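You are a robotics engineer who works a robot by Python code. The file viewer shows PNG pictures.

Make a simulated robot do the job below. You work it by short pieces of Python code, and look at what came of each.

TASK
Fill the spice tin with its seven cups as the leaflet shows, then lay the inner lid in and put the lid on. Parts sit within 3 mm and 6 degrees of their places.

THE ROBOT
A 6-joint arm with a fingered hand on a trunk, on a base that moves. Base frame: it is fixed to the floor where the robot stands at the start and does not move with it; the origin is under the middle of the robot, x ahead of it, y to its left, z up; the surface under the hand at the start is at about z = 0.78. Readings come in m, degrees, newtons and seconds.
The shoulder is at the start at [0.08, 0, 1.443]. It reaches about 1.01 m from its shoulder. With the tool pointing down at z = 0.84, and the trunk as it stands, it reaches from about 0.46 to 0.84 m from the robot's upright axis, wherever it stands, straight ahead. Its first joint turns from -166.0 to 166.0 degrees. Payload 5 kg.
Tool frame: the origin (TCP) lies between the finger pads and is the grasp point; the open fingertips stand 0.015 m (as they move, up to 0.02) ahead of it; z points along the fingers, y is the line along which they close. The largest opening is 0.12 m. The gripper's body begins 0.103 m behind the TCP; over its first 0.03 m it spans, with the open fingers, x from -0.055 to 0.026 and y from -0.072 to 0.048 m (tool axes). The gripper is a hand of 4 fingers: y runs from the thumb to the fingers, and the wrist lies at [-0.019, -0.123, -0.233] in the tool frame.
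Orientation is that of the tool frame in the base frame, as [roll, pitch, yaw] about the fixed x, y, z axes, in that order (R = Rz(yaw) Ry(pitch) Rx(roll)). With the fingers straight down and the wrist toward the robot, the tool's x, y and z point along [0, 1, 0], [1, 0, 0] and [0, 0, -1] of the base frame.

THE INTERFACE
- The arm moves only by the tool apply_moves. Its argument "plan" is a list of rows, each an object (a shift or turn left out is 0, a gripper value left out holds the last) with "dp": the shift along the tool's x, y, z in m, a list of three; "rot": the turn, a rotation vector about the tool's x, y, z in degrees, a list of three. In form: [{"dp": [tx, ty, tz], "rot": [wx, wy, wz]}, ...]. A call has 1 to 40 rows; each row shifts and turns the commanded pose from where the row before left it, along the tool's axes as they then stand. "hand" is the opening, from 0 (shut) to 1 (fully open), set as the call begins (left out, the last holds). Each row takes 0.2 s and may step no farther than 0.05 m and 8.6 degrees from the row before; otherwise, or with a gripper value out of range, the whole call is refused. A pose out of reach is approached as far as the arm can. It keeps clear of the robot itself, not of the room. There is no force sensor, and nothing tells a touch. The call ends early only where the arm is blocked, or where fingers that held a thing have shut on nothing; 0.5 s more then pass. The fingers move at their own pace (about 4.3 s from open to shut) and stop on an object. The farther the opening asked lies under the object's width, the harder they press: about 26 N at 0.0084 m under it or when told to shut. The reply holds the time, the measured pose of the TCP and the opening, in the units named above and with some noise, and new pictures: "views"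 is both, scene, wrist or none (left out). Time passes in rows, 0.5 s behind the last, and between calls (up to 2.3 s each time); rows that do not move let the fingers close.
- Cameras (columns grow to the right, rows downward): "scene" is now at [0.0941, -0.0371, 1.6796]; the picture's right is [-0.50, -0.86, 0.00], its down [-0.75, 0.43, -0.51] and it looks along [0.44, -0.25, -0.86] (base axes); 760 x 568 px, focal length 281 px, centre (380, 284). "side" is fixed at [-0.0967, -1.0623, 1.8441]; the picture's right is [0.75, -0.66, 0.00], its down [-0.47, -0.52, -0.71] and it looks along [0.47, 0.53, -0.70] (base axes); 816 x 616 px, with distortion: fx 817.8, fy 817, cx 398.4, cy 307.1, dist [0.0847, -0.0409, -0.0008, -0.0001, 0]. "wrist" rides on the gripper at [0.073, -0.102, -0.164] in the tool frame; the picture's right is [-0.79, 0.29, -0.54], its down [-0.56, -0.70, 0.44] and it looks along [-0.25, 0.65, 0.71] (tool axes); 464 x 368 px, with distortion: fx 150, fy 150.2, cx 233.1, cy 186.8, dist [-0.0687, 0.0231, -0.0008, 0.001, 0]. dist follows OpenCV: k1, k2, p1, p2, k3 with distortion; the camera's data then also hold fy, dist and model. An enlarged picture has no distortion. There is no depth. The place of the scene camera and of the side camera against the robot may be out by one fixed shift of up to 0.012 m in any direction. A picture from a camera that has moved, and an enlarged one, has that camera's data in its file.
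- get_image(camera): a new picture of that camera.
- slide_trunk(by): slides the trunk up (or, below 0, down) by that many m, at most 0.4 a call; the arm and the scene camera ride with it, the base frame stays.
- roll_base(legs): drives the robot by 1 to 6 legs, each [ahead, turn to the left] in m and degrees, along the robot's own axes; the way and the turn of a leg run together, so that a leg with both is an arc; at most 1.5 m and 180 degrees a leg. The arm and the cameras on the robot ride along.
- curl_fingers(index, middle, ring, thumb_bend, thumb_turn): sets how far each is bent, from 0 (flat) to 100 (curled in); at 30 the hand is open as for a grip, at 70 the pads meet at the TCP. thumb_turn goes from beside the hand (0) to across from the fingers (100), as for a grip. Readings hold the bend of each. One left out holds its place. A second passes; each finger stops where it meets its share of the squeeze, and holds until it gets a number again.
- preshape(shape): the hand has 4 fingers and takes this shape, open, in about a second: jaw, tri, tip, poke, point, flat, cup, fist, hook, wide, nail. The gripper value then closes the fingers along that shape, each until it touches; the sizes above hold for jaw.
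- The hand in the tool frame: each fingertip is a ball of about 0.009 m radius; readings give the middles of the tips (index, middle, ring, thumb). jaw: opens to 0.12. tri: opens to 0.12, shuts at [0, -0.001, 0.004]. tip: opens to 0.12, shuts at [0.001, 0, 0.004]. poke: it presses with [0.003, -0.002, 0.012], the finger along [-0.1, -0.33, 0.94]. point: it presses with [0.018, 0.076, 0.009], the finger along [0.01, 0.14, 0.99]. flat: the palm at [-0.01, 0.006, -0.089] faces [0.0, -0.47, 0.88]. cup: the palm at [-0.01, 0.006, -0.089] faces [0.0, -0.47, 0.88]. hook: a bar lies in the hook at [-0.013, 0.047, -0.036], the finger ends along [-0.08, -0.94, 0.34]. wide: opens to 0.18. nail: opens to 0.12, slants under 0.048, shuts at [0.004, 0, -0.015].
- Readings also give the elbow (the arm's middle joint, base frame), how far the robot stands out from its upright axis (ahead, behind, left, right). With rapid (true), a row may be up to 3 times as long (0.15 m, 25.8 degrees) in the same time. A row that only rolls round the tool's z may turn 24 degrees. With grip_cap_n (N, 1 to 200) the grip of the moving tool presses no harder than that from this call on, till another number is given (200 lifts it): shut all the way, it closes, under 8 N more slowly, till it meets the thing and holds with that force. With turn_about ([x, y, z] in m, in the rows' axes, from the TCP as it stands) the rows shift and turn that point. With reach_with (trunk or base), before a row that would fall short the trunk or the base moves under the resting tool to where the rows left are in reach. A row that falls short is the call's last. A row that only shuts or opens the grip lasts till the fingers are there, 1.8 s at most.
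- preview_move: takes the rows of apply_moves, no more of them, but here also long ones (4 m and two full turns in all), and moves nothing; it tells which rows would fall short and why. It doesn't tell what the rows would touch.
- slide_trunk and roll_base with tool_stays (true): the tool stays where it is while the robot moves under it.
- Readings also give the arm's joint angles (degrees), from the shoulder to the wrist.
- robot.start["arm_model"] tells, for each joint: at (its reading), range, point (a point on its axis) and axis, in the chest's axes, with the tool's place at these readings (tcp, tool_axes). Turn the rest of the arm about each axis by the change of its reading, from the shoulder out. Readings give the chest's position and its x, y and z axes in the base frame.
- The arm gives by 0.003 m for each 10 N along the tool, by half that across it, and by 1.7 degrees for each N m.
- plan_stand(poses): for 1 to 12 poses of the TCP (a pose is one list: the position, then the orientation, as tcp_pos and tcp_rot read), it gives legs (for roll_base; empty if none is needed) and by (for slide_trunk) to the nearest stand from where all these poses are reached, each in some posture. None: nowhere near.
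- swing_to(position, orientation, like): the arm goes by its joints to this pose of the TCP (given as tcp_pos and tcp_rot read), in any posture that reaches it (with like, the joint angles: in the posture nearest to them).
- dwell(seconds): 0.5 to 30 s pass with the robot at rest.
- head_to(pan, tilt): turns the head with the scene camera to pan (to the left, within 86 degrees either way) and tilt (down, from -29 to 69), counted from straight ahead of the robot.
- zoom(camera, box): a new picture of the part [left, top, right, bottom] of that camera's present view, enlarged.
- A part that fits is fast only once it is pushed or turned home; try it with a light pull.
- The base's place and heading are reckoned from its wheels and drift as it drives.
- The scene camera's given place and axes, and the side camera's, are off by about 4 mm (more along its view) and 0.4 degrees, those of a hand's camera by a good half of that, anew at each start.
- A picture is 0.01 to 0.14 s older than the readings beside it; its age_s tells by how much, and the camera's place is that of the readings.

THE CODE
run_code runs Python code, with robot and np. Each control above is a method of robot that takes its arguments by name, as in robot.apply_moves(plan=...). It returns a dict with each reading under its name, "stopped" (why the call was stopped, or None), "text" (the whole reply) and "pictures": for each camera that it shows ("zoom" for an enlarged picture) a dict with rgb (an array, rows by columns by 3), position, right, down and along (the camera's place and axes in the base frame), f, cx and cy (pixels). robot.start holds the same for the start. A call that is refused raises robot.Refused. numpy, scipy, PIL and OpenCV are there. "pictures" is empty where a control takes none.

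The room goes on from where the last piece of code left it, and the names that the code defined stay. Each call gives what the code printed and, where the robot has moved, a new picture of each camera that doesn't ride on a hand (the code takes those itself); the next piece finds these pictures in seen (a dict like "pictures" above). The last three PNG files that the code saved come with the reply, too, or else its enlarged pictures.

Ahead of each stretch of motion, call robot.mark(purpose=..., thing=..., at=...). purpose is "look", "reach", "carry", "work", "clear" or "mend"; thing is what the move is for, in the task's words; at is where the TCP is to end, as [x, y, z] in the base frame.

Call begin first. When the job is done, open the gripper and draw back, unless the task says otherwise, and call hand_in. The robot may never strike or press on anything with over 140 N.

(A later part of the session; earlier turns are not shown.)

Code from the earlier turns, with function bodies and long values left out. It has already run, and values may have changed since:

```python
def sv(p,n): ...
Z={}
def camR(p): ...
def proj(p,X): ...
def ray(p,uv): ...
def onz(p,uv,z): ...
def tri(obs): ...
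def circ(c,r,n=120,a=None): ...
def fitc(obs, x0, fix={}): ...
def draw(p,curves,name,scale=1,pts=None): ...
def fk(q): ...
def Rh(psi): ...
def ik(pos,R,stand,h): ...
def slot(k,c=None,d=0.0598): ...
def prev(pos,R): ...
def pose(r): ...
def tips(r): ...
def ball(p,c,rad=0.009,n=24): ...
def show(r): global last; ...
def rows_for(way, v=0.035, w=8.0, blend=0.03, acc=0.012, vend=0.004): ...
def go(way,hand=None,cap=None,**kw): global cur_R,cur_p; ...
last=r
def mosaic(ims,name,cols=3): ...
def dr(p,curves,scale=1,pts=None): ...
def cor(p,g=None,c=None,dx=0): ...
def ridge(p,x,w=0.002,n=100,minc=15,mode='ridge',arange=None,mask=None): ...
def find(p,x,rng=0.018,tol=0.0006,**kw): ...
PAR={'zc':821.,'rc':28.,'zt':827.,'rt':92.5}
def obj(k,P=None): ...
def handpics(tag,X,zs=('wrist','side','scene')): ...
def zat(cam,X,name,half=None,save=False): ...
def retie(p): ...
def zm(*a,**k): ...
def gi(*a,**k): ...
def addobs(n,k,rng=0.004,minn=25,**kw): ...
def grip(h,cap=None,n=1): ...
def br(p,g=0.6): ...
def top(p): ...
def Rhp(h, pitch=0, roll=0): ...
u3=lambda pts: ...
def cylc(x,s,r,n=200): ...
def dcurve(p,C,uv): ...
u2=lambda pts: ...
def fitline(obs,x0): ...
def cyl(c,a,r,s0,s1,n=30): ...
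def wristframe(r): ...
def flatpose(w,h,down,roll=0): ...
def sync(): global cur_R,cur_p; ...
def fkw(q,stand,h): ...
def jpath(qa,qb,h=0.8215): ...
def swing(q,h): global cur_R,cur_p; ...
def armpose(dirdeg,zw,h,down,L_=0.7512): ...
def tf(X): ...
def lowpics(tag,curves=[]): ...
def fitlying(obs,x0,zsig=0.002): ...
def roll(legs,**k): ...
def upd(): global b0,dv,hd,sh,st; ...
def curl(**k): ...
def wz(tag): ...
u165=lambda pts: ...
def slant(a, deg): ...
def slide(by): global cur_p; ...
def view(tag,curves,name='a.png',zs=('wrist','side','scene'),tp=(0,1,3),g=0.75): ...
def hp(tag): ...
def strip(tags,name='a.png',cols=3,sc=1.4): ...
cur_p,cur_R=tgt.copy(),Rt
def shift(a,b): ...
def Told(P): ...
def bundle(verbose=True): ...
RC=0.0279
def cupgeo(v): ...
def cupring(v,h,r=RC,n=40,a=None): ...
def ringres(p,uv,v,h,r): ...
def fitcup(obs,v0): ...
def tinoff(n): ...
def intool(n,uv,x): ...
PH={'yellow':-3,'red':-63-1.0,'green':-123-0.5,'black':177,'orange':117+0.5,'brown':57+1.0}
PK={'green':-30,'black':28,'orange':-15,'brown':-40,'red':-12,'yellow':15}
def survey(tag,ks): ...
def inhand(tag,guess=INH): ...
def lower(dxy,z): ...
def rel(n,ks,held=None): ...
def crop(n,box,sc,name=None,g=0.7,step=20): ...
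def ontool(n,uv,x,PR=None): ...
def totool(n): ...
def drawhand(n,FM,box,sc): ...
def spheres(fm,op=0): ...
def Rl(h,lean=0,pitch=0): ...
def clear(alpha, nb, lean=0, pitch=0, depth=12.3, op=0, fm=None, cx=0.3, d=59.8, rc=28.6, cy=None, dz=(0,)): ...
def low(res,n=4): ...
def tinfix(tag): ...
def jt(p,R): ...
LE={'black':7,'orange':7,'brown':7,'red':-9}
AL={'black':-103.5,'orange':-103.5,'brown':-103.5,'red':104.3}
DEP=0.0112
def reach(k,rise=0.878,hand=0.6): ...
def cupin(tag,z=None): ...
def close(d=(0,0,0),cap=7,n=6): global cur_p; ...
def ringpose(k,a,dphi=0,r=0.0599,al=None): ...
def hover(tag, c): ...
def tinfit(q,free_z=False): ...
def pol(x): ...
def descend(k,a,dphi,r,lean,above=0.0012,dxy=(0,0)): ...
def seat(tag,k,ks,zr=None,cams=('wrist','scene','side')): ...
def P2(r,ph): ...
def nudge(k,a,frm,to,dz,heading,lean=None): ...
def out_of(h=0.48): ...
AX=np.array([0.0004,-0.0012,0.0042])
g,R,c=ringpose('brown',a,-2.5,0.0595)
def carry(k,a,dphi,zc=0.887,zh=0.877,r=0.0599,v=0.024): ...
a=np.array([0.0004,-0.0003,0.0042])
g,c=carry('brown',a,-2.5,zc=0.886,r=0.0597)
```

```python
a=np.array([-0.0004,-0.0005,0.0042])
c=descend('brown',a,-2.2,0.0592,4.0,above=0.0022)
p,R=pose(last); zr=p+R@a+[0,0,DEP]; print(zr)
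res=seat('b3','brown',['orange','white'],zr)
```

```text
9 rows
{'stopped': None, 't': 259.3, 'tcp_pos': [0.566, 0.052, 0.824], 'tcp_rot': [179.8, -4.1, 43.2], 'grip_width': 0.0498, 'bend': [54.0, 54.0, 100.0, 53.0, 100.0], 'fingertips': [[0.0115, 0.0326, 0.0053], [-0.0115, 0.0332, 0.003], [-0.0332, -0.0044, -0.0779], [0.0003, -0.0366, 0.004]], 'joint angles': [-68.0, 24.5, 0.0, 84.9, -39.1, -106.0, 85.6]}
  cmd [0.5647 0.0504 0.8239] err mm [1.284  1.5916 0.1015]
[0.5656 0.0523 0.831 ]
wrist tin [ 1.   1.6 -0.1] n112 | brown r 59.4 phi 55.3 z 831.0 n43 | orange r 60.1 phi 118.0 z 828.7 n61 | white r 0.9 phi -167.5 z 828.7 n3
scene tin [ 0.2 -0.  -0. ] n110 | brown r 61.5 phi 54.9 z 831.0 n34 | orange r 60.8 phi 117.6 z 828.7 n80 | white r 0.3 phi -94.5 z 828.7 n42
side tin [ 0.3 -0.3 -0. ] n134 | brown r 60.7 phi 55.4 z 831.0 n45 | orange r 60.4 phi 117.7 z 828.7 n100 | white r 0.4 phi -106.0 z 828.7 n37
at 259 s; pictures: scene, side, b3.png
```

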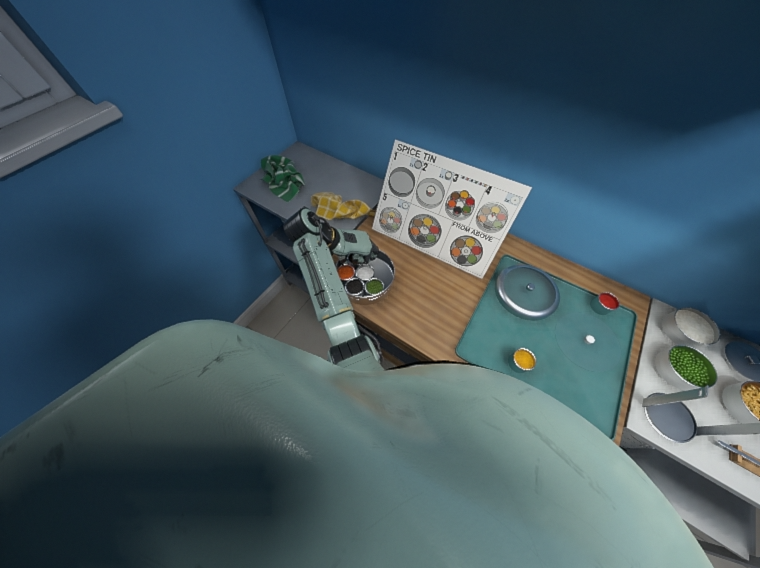

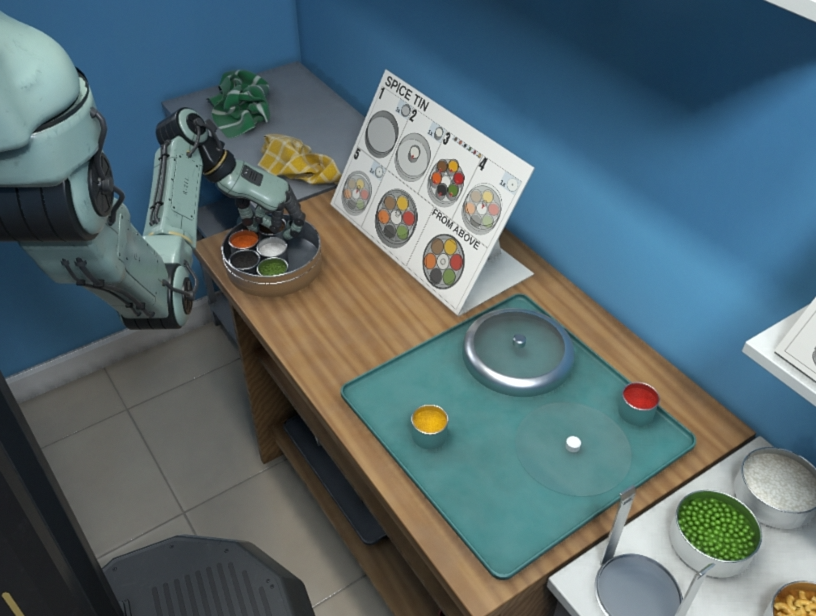

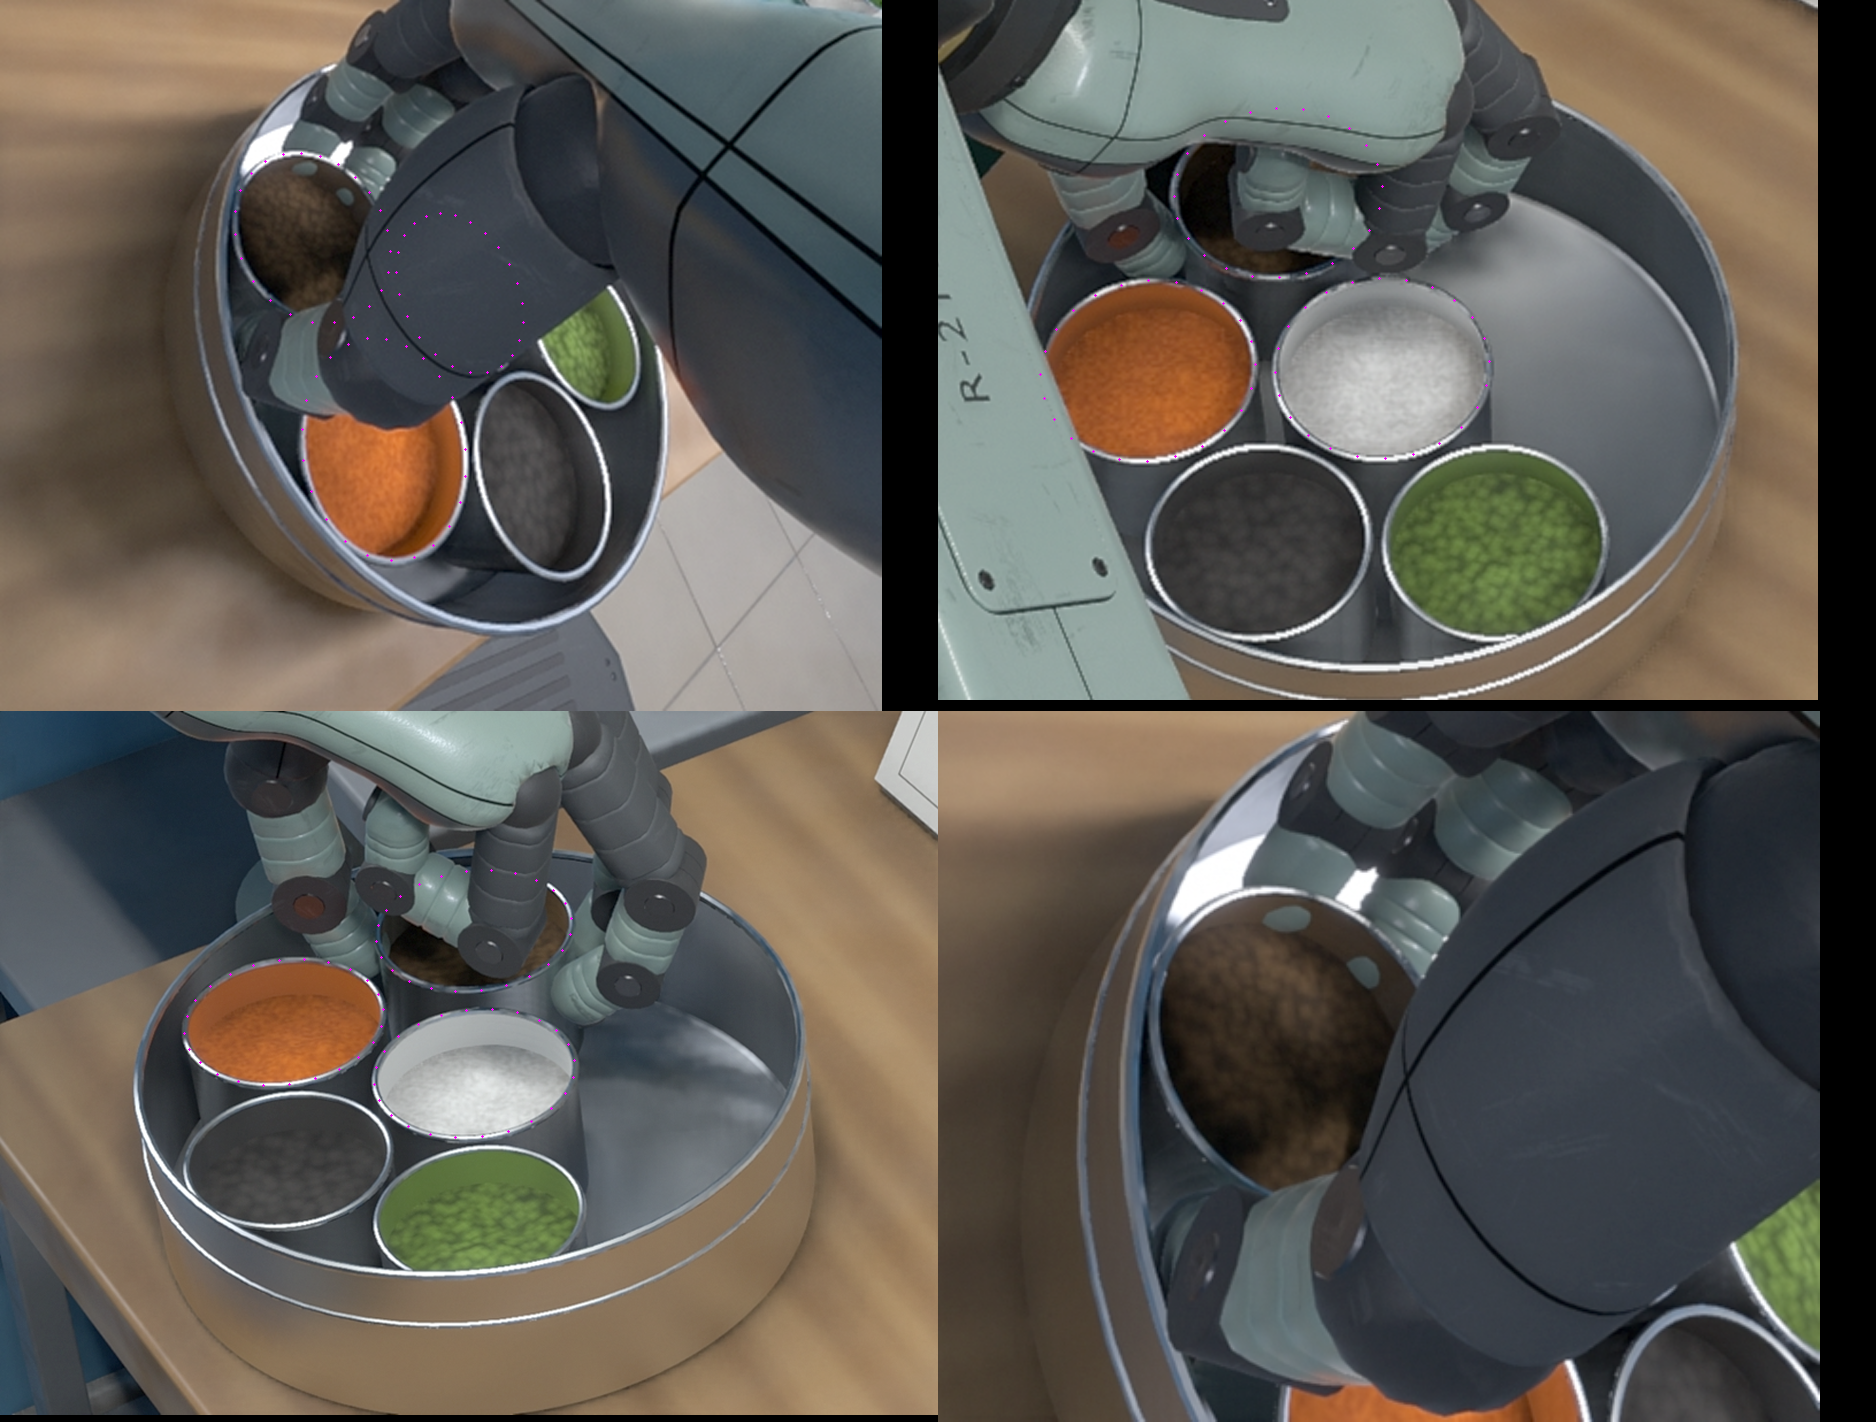

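```python
nudge('brown',a,(60.3,55.3),(60.2,58.1),-2.8,-44.5)
res=seat('b4','brown',['orange','black','white'])
```

```text
3 rows
{'stopped': None, 't': 260.2, 'tcp_pos': [0.5622, 0.0534, 0.8205], 'tcp_rot': [179.8, -4.1, 45.5], 'grip_width': 0.0498, 'bend': [54.0, 54.0, 100.0, 53.0, 100.0], 'fingertips': [[0.0115, 0.0326, 0.0053], [-0.0115, 0.0332, 0.003], [-0.0332, -0.0044, -0.0779], [0.0003, -0.0366, 0.004]], 'joint angles': [-68.2, 23.5, 0.0, 85.9, -38.9, -104.9, 84.1]}
  cmd [0.5622 0.052  0.8211] err mm [-0.0123  1.441  -0.5985]
wrist tin [-0.1  2.  -0.7] n111 | brown r 58.7 phi 58.5 z 828.7 n34 | orange r 60.2 phi 118.1 z 828.7 n46 | black r 60.5 phi 177.6 z 828.7 n100 | white r 2.8 phi 109.1 z 828.7 n2
scene tin [ 0.1 -0.1 -0. ] n115 | brown r 60.8 phi 57.5 z 828.7 n28 | orange r 60.8 phi 117.6 z 828.7 n82 | black r 60.1 phi 177.3 z 828.7 n95 | white r 0.3 phi -97.5 z 828.7 n42
side tin [ 0.2 -0.3 -0. ] n135 | brown r 59.1 phi 57.8 z 828.7 n37 | orange r 60.3 phi 117.7 z 828.7 n90 | black r 60.0 phi 177.5 z 828.7 n90 | white r 0.3 phi -101.9 z 828.7 n33
at 260 s; pictures: scene, side, b4.png
```

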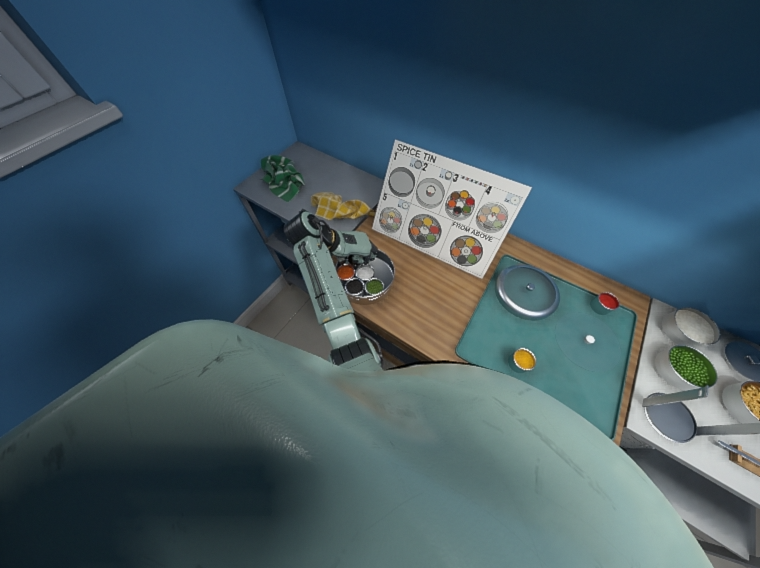

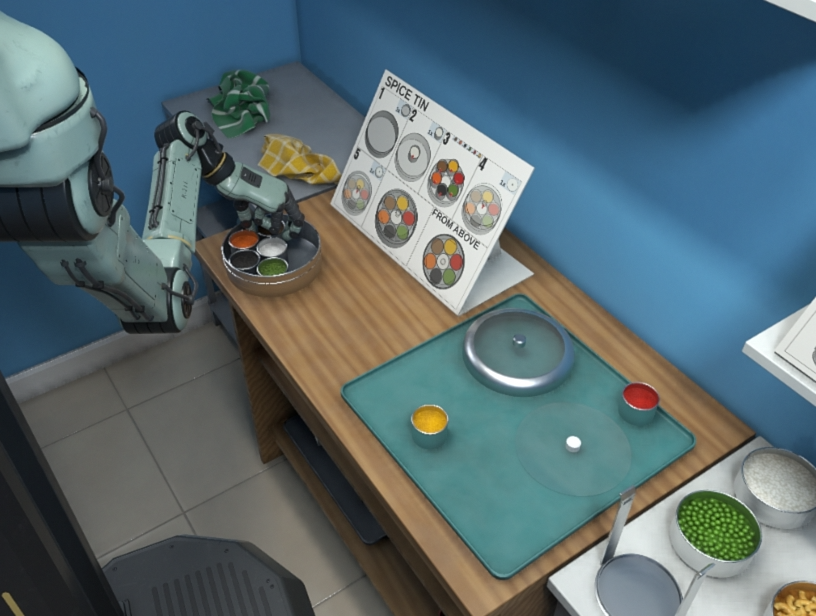

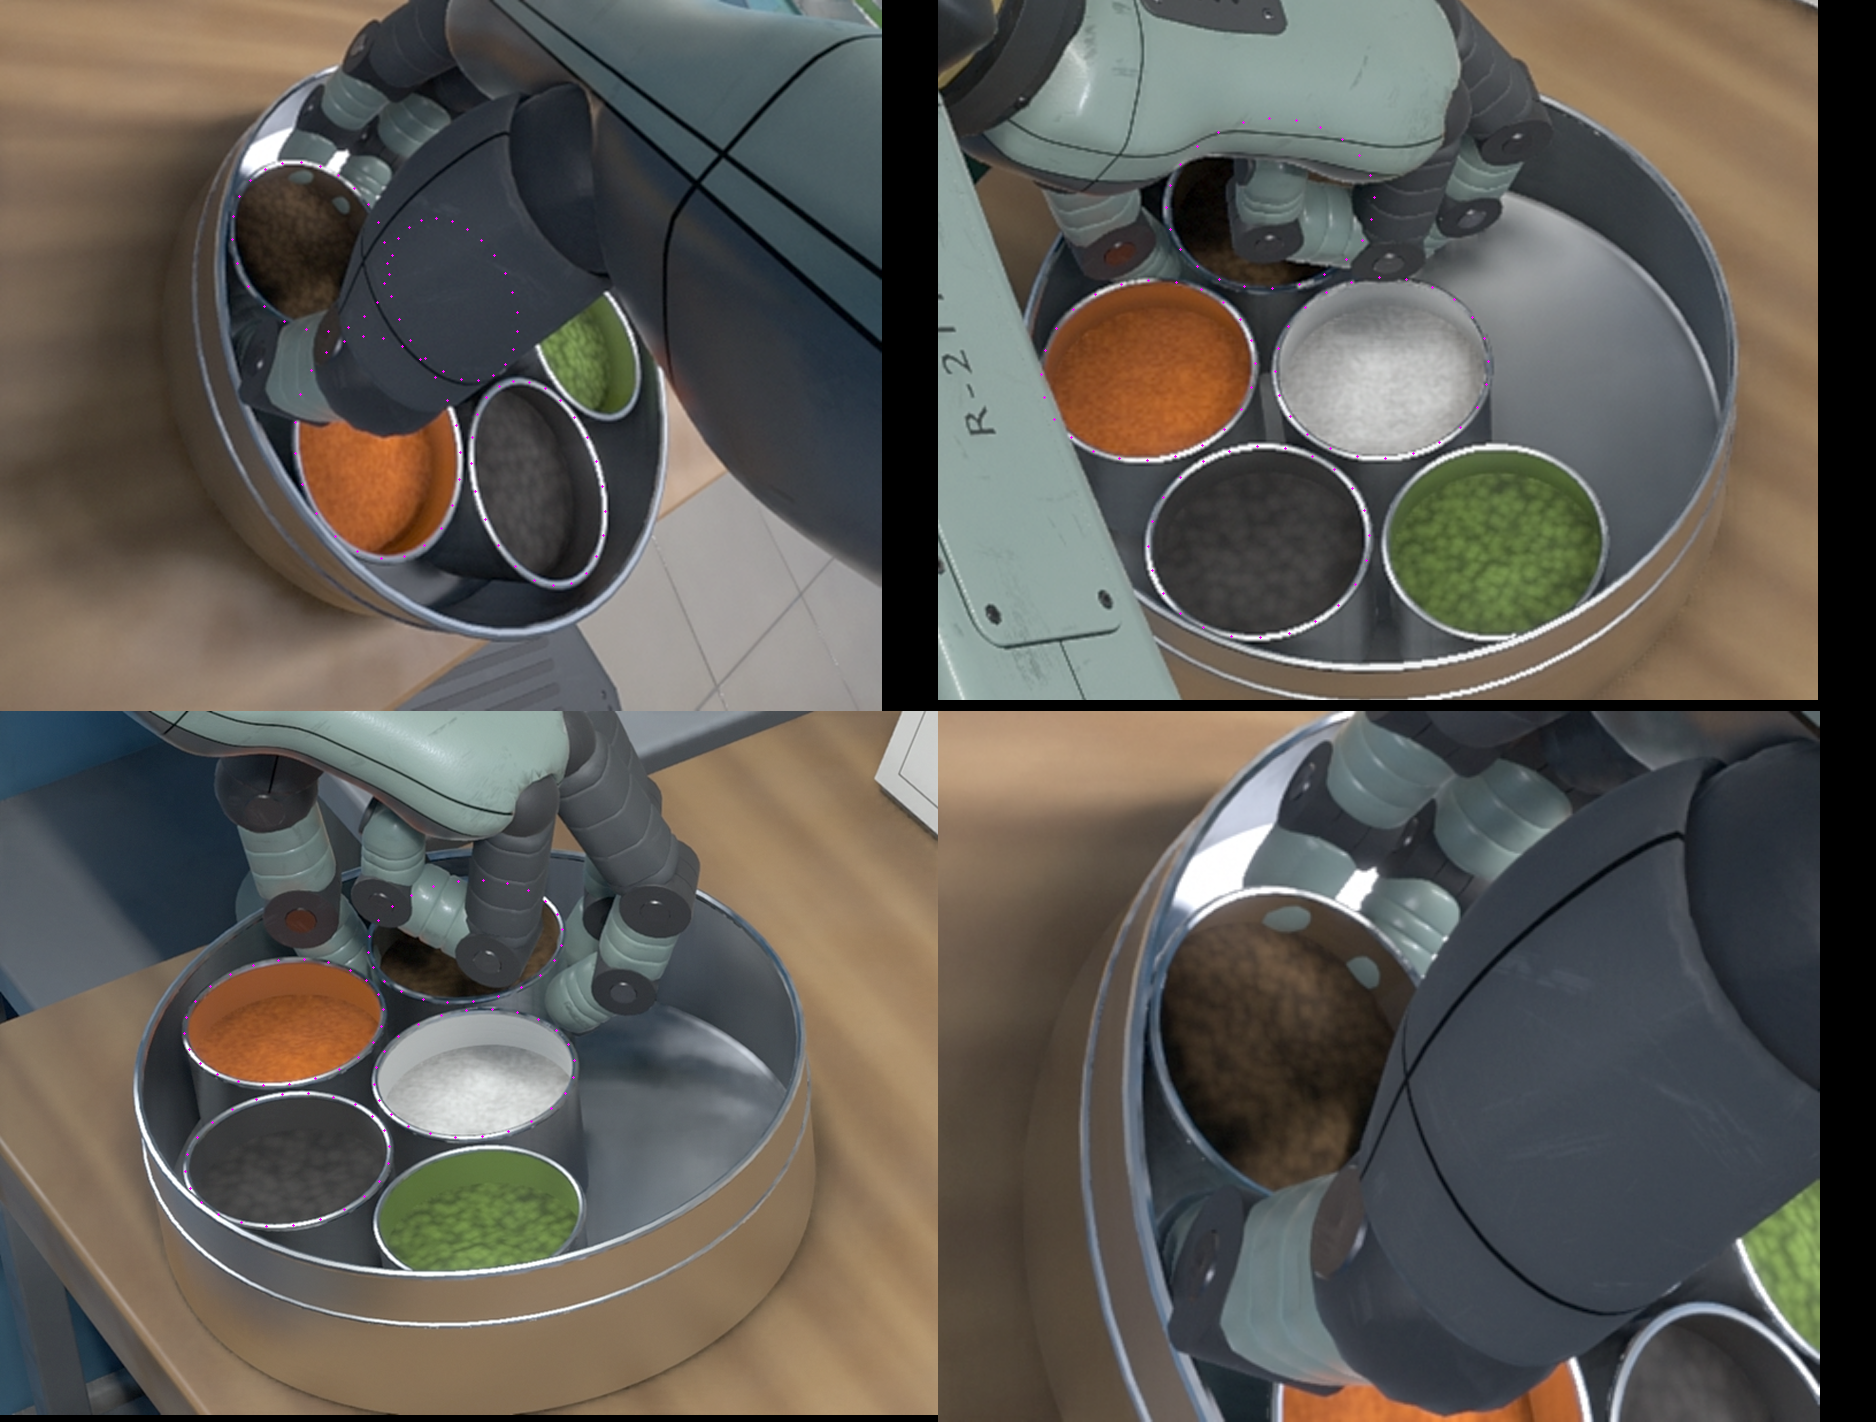

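```python
robot.mark(purpose='clear',thing='brown cup',at=(cur_p+[0,0,0.03]).tolist())
r=grip(0.465)
assert r['grip_width']>0.053
out_of(None)
out=survey('s14',['brown','orange'])
assert abs(out['brown'][2]-0.8287)<0.004
def reach(k,via=[],rise=0.878,hand=0.6):
    c=obj(k)[:3]-[0,0,DEP]; R=Rl(PK[k],LE[k]); g=c-R@AX
    robot.mark(purpose='reach',thing=k+' cup',at=g.tolist())
    way=[(np.r_[cur_p[:2],rise],cur_R)]+via+[(np.r_[g[:2],0.878],R),(g,R)]
    go(way,hand=hand,blend=[0.02]+[0.15]*len(via)+[0.02],v=0.04,acc=0.009,vend=0.002)
LE['red']=-10
reach('red',via=[(np.array([0.60,-0.38,0.882]),Rl(-27,-3))],hand=0.62)
out=survey('s15',['white','green','black','orange','brown'])
x,a=cupin('r0',obj('red')[2]); print(obj('red'))
strip(['r0'],'a.png',1,2)
```

```text
{'stopped': None, 't': 261.2, 'tcp_pos': [0.5629, 0.0524, 0.8216], 'tcp_rot': [179.8, -4.1, 45.4], 'grip_width': 0.0546, 'bend': [52.0, 52.0, 100.0, 51.0, 100.0], 'fingertips': [[0.012, 0.0362, 0.0054], [-0.0124, 0.036, 0.0041], [-0.0332, -0.0044, -0.0779], [-0.0004, -0.0384, 0.0035]], 'joint angles': [-68.2, 23.5, 0.0, 85.9, -38.9, -104.9, 84.1]}
  cmd [0.5622 0.052  0.8211] err mm [0.6877 0.441  0.5015]
4 rows
{'stopped': None, 't': 262.5, 'tcp_pos': [0.5634, 0.0521, 0.8475], 'tcp_rot': [179.8, -4.1, 45.4], 'grip_width': 0.0554, 'bend': [52.0, 51.0, 96.0, 52.0, 100.0], 'fingertips': [[0.012, 0.0362, 0.0054], [-0.0117, 0.0376, 0.0042], [-0.0324, -0.0089, -0.0656], [0.0008, -0.0385, 0.004]], 'joint angles': [-68.2, 24.5, 0.0, 89.0, -39.7, -108.0, 81.5]}
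  cmd [0.5622 0.052  0.8481] err mm [ 1.1877  0.141  -0.5985]
tin seen off [ 0.14 -0.09] 105
tin seen off [-1.21  0.41] 94
brown off slot [ 0.3 -0.3 -0.4] r,phi 59.7 57.6 rms 0.25 [([0.1, -0.7], 55), ([0.1, -0.5], 59)]
orange off slot [-0.2  0.9 -0.4] r,phi 60.7 117.3 rms 0.2 [([-0.4, 0.5], 100), ([-0.5, 0.8], 81)]
27 rows
{'stopped': None, 't': 268.2, 'tcp_pos': [0.7675, -0.6856, 0.8246], 'tcp_rot': [179.9, 10.2, 78.2], 'grip_width': 0.0733, 'bend': [45.0, 45.0, 95.0, 46.0, 100.0], 'fingertips': [[0.012, 0.0457, 0.005], [-0.0113, 0.0457, 0.004], [-0.0335, -0.008, -0.0656], [-0.0005, -0.0467, 0.0041]], 'joint angles': [14.3, 42.0, 0.0, 54.7, 5.4, -58.8, -25.2]}
  cmd [ 0.7654 -0.6874  0.8229] err mm [2.1166 1.8086 1.7488]
tin seen off [-0.02 -0.08] 77
tin seen off [-1.48  0.61] 157
white off slot [ 0.  -0.5  0.1] r,phi 0.5 -87.9 rms 0.2 [([0.0, -0.4], 63), ([0.1, -0.5], 73)]
green off slot [-0.1 -1.2  0.3] r,phi 60.9 -123.0 rms 0.15 [([-0.1, -0.8], 32), ([0.0, -1.2], 93)]
black off slot [ 0.2 -0.4 -0.4] r,phi 59.6 177.4 rms 0.1 [([0.0, -2.1], 6), ([-0.0, -0.5], 96)]
orange off slot [-0.2  0.6 -0. ] r,phi 60.4 117.4 rms 0.19 [([-0.3, 0.6], 69), ([-0.1, 0.5], 100)]
brown off slot [-0.1 -0.6  0.3] r,phi 59.2 57.8 rms 0.16 [([0.0, -0.2], 96), ([0.2, -0.5], 91)]
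r0 rim [ 762.9 -688.   829.8   27.9] 43 axis point in tool [-2.2 -4.   6.4] width 0.0733
[ 0.7641 -0.6875  0.8298  0.0279]
at 268 s; pictures: scene, side, a.png
```

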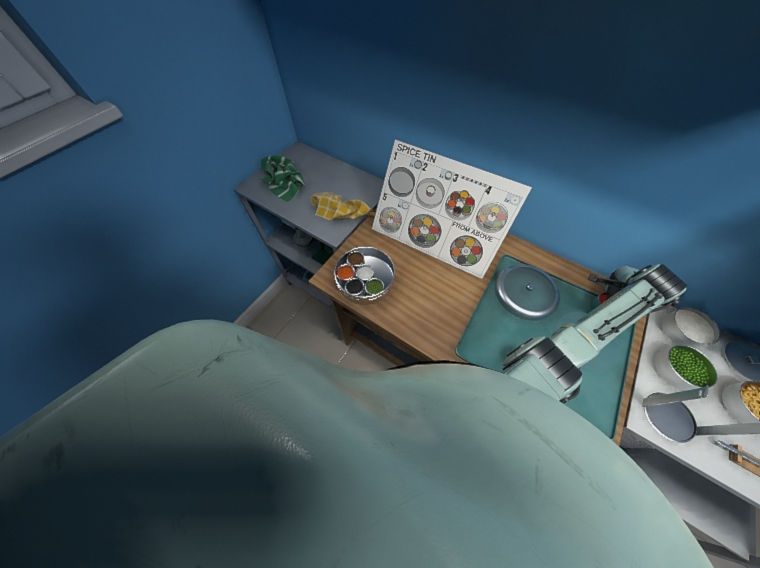

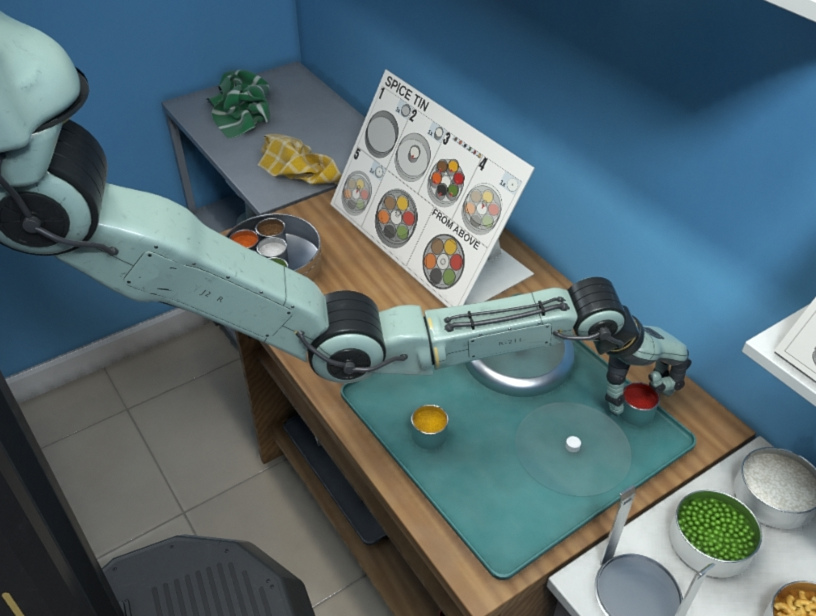

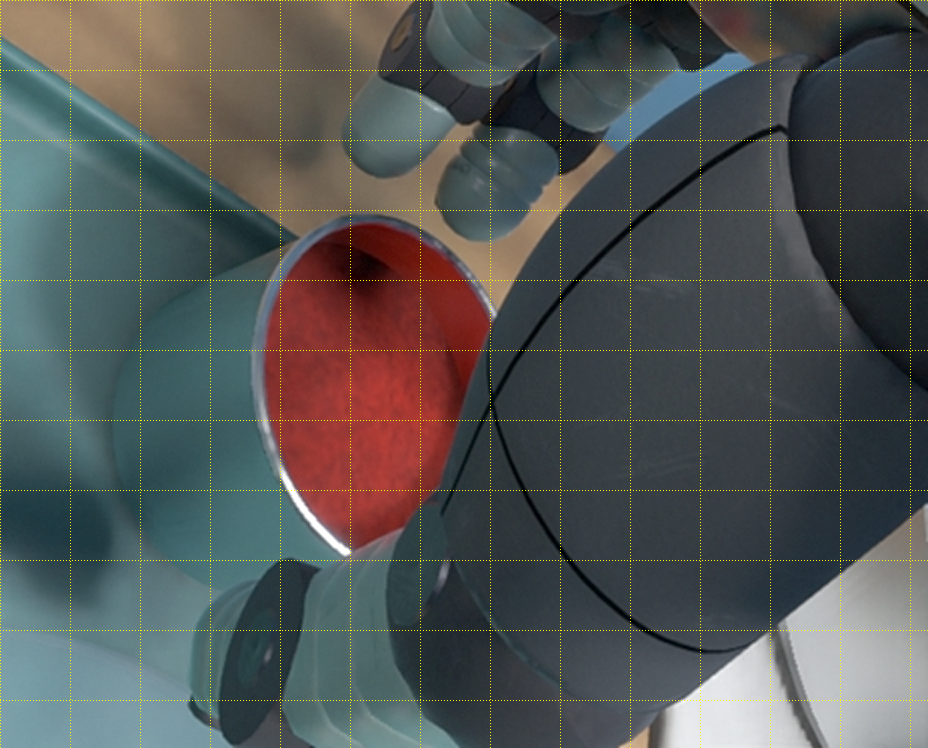

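```python
q=cor(Z['r0']); x_,uv=find(q,x,rng=0.002,minc=8); print('free z',fitc([(q,uv)],x_,{3:RC})[0]*1000)
qs=cor(zat('side',circ(x,0.06),'r0s')); xs,uvs=find(qs,x,rng=0.006,minc=8); xs,_=fitc([(qs,uvs)],xs,{2:x[2],3:RC}); print('side',xs*1000,len(uvs))
qs=cor(Z['r0s'],dx=(x-xs)[:3]); qs['rgb']=br(qs,0.7)
im=dr(qs,[circ(x,RC,40)]+[ball(qs,tt,rr,40) for tt,rr in zip(tips(last)[[0,1,3]],(0.0085,0.0087,0.0095))],3)
mosaic([im[500:1400,700:1900]],'a.png',1)
```

```text
free z [ 762.6279 -687.6003  830.4591   27.9   ]
side [ 764.2282 -687.5762  829.8455   27.9   ] 66
at 268 s; pictures: a.png
```

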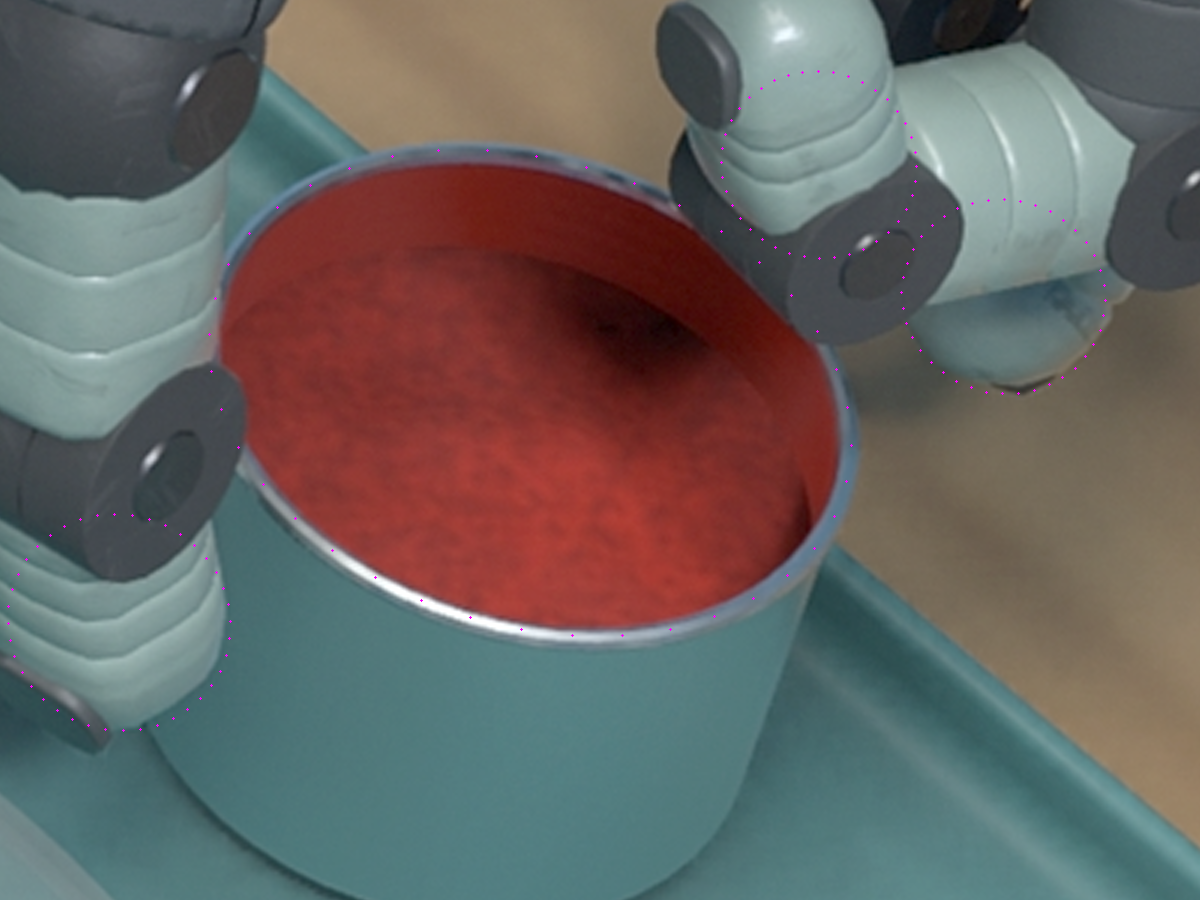

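```python
close((-2.4,-2.8,2.5),n=7)
x,a=cupin('r1',obj('red')[2])
strip(['r0','r1'],'a.png',2,2)
```

```text
{'stopped': None, 't': 270.3, 'tcp_pos': [0.7627, -0.6888, 0.8225], 'tcp_rot': [179.9, 10.2, 78.1], 'grip_width': 0.0508, 'bend': [54.0, 54.0, 99.0, 53.0, 100.0], 'fingertips': [[0.0109, 0.0335, 0.0039], [-0.0117, 0.0332, 0.0042], [-0.0322, -0.008, -0.0718], [0.0012, -0.0374, 0.003]], 'joint angles': [14.7, 41.6, 0.0, 55.1, 5.7, -58.8, -25.7]}
  cmd [ 0.7621 -0.6896  0.8208] err mm [0.637  0.763  1.6941]
r1 rim [ 760.6 -687.9  829.8   27.9] 45 axis point in tool [ 1.1 -2.2  3.7] width 0.0508
at 270 s; pictures: scene, side, a.png
```

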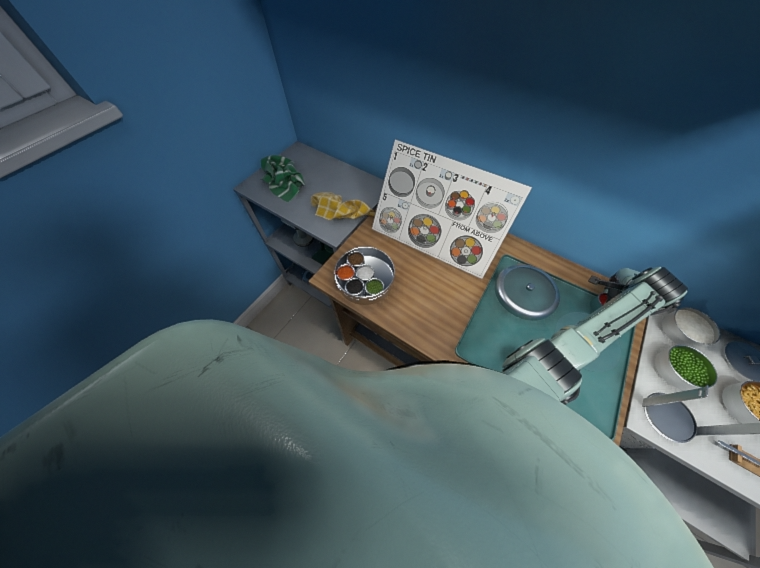

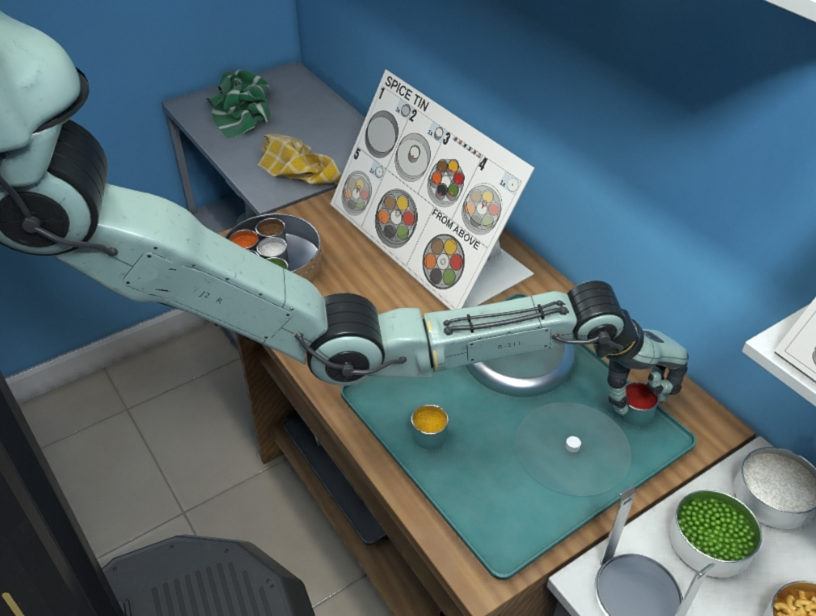

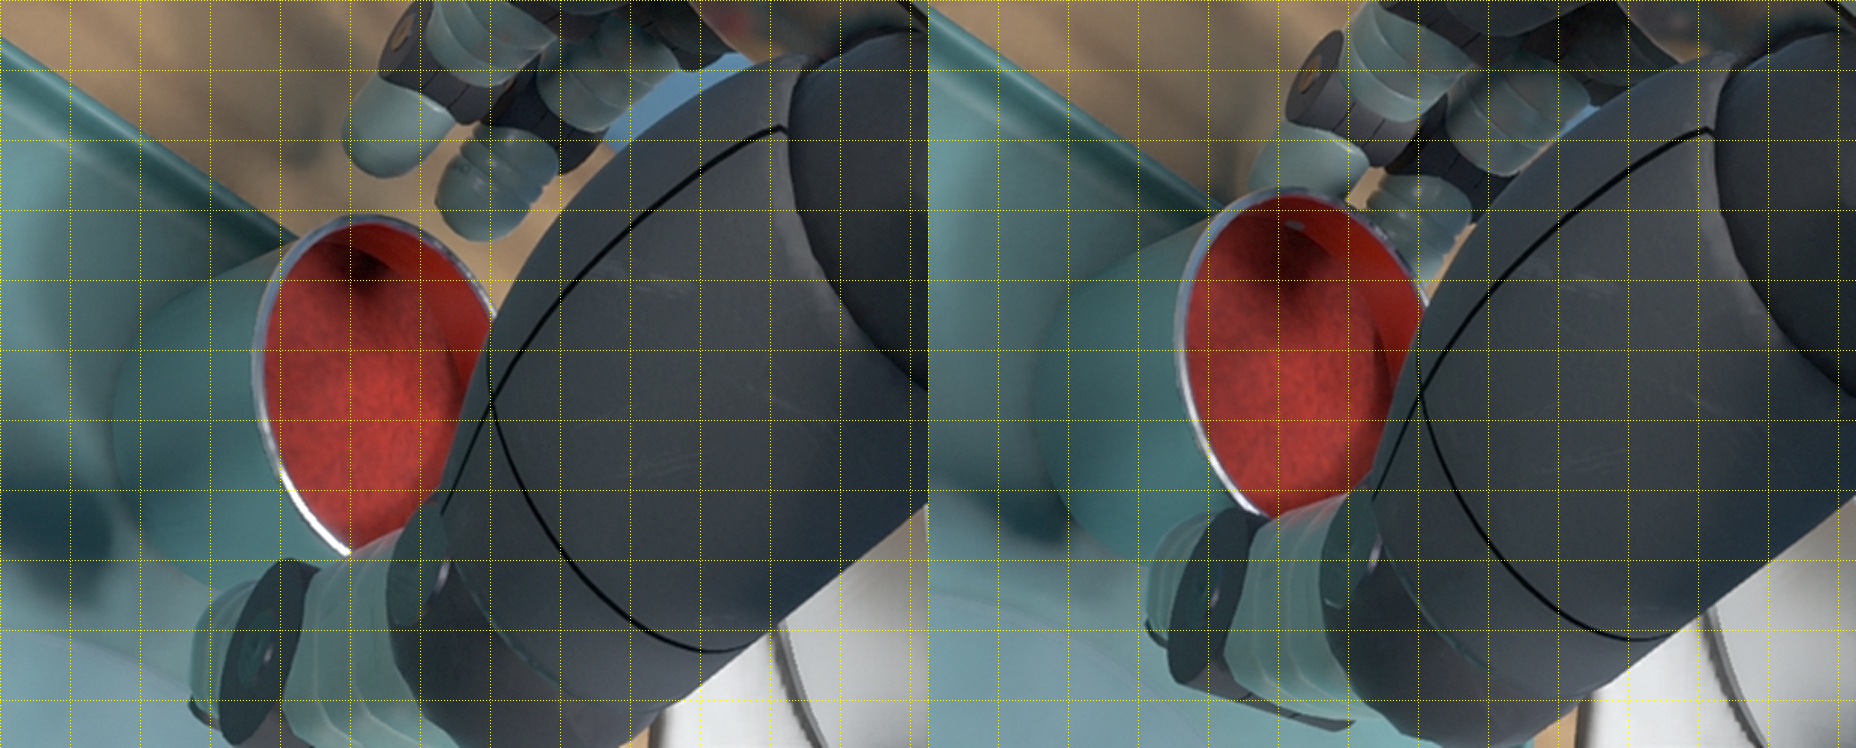

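```python
AL['red']=104.3; PH['red']=-63.5
g,R,c=ringpose('red',a,2.5,0.0597)
robot.mark(purpose='carry',thing='red cup',at=ringpose('red',a)[0].tolist())
go([(cur_p+[0,0,0.02],cur_R)],v=0.008,acc=0.003,vend=0.005)
x2,a2=cupin('r1b',(pose(last)[0]+pose(last)[1]@a)[2]+DEP)
strip(['r1','r1b'],'a.png',2,2)
```

```text
5 rows
{'stopped': None, 't': 271.6, 'tcp_pos': [0.7631, -0.6882, 0.8418], 'tcp_rot': [179.9, 10.3, 78.1], 'grip_width': 0.0501, 'bend': [54.0, 54.0, 100.0, 53.0, 100.0], 'fingertips': [[0.0108, 0.033, 0.0048], [-0.0117, 0.0332, 0.0042], [-0.0333, -0.0064, -0.0777], [0.0012, -0.0374, 0.003]], 'joint angles': [14.6, 41.7, 0.0, 58.2, 5.5, -61.9, -25.3]}
  cmd [ 0.7621 -0.6896  0.8408] err mm [1.037  1.363  0.9941]
r1b rim [ 761.3 -686.5  849.1   27.9] 39 axis point in tool [ 2.  -2.1  3.6] width 0.0501
at 272 s; pictures: scene, side, a.png
```

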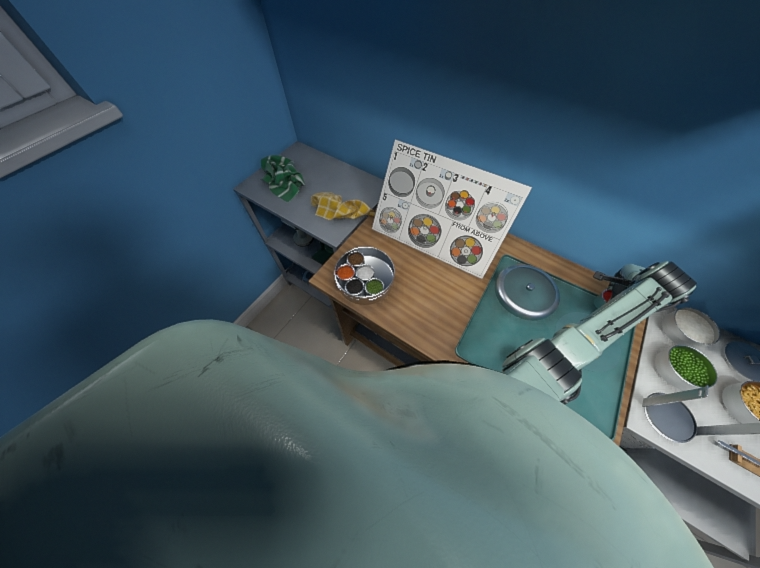

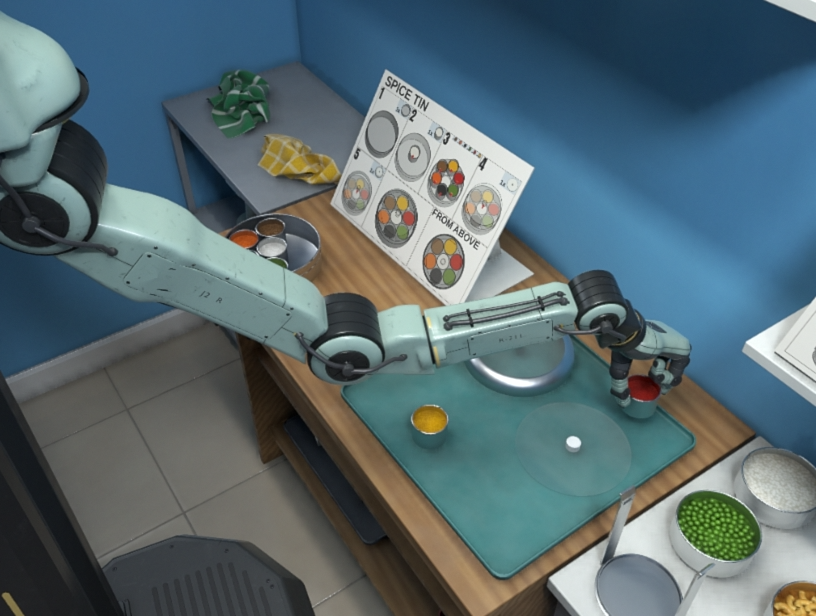

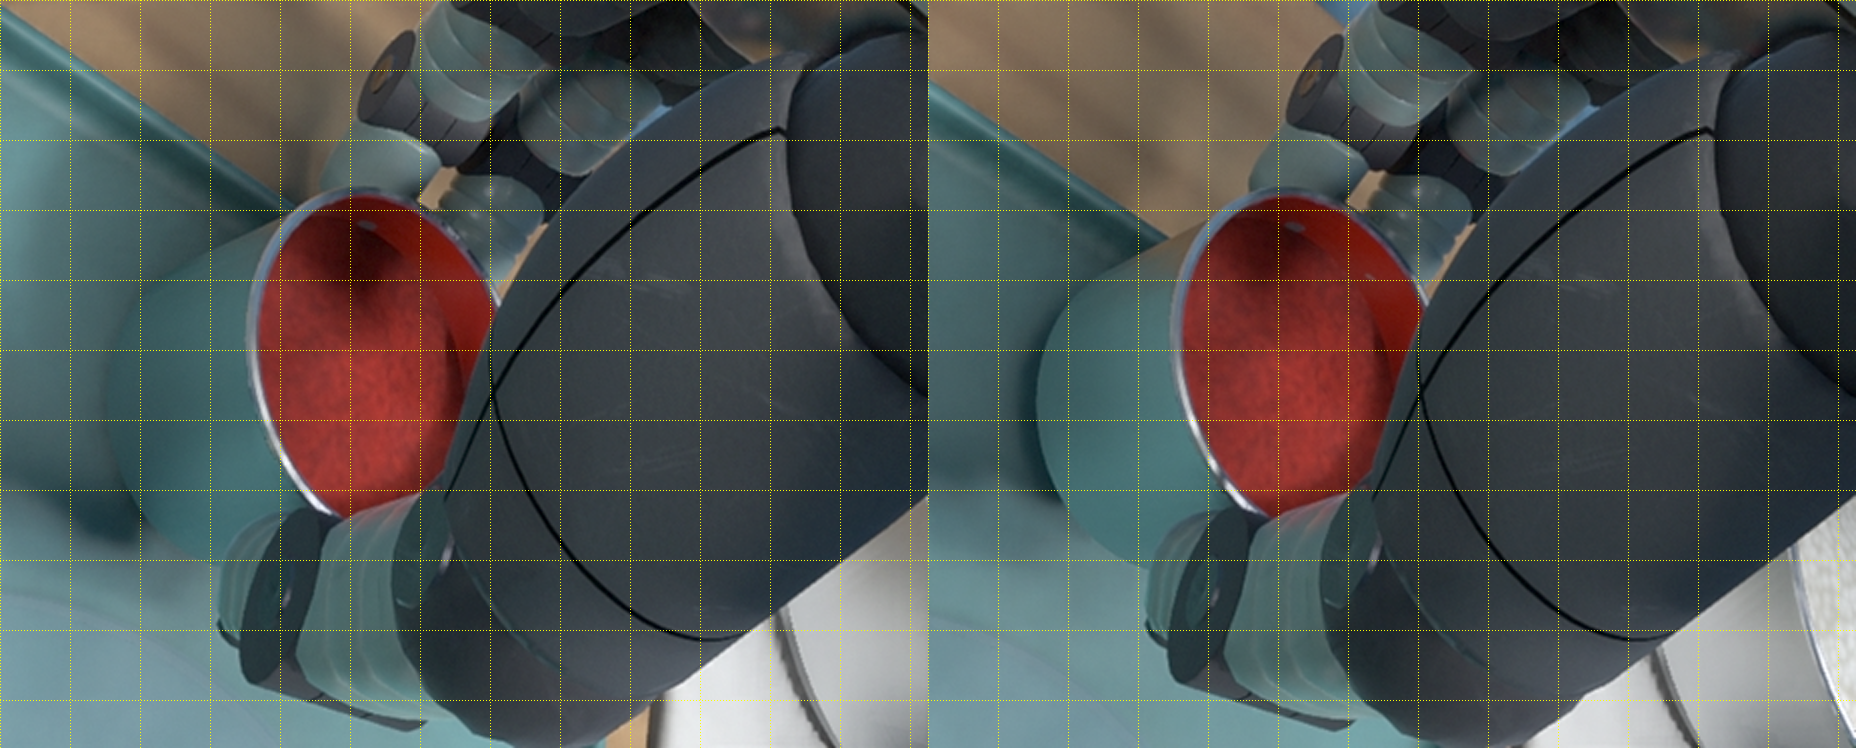

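```python
a=np.array([0.0014,-0.002,0.0038]); LE['red']=-7; AL['red']=103.3
g,R,c=ringpose('red',a,2.5,0.0597)
way=[(np.r_[cur_p[:2],0.886],cur_R),(np.array([0.62,-0.40,0.886]),Rl(13,-8.5)),(np.r_[g[:2],0.886],R),(np.r_[g[:2],0.877],R)]
go(way,v=0.025,blend=[0.02,0.15,0.02],acc=0.006,vend=0.002)
hover('r2',c); strip(['r1','r2'],'a.png',2,2)
```

```text
34 rows
{'stopped': None, 't': 278.9, 'tcp_pos': [0.5618, -0.0485, 0.8762], 'tcp_rot': [180.0, 7.1, 132.2], 'grip_width': 0.0501, 'bend': [54.0, 54.0, 100.0, 53.0, 100.0], 'fingertips': [[0.0108, 0.033, 0.0048], [-0.0117, 0.0332, 0.0042], [-0.0333, -0.0064, -0.0777], [0.0012, -0.0374, 0.003]], 'joint angles': [-43.6, 8.6, 0.0, 118.4, 4.5, -89.6, -17.6]}
  cmd [ 0.5621 -0.0498  0.877 ] err mm [-0.2675  1.3162 -0.8   ]
tin seen off by [0.25 0.72 0.23] 151 0.18
r2 rim [561.  -49.9 883.5  27.9] 51 axis point in tool [ 0.  -1.5  4. ] width 0.0501
wrist off aim [ 0.8 -0.1] r 60.2 phi -60.4 z 883.2
reading off aim [1.1 0.6] r 59.7 phi -59.8 z 883.5
side off aim [-0.7 -1.5] r 60.7 phi -62.2 z 883.2 47 | tin moved [ 0.3 -0.8] 73
scene off aim [0.  0.5] r 59.3 phi -60.7 z 883.2 23 | tin moved [-0.1  0.2] 100
both off aim [1.6 1.4] r 59.3 phi -59.0 z 880.3 0.33
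at 279 s; pictures: scene, side, r2.png, a.png
```

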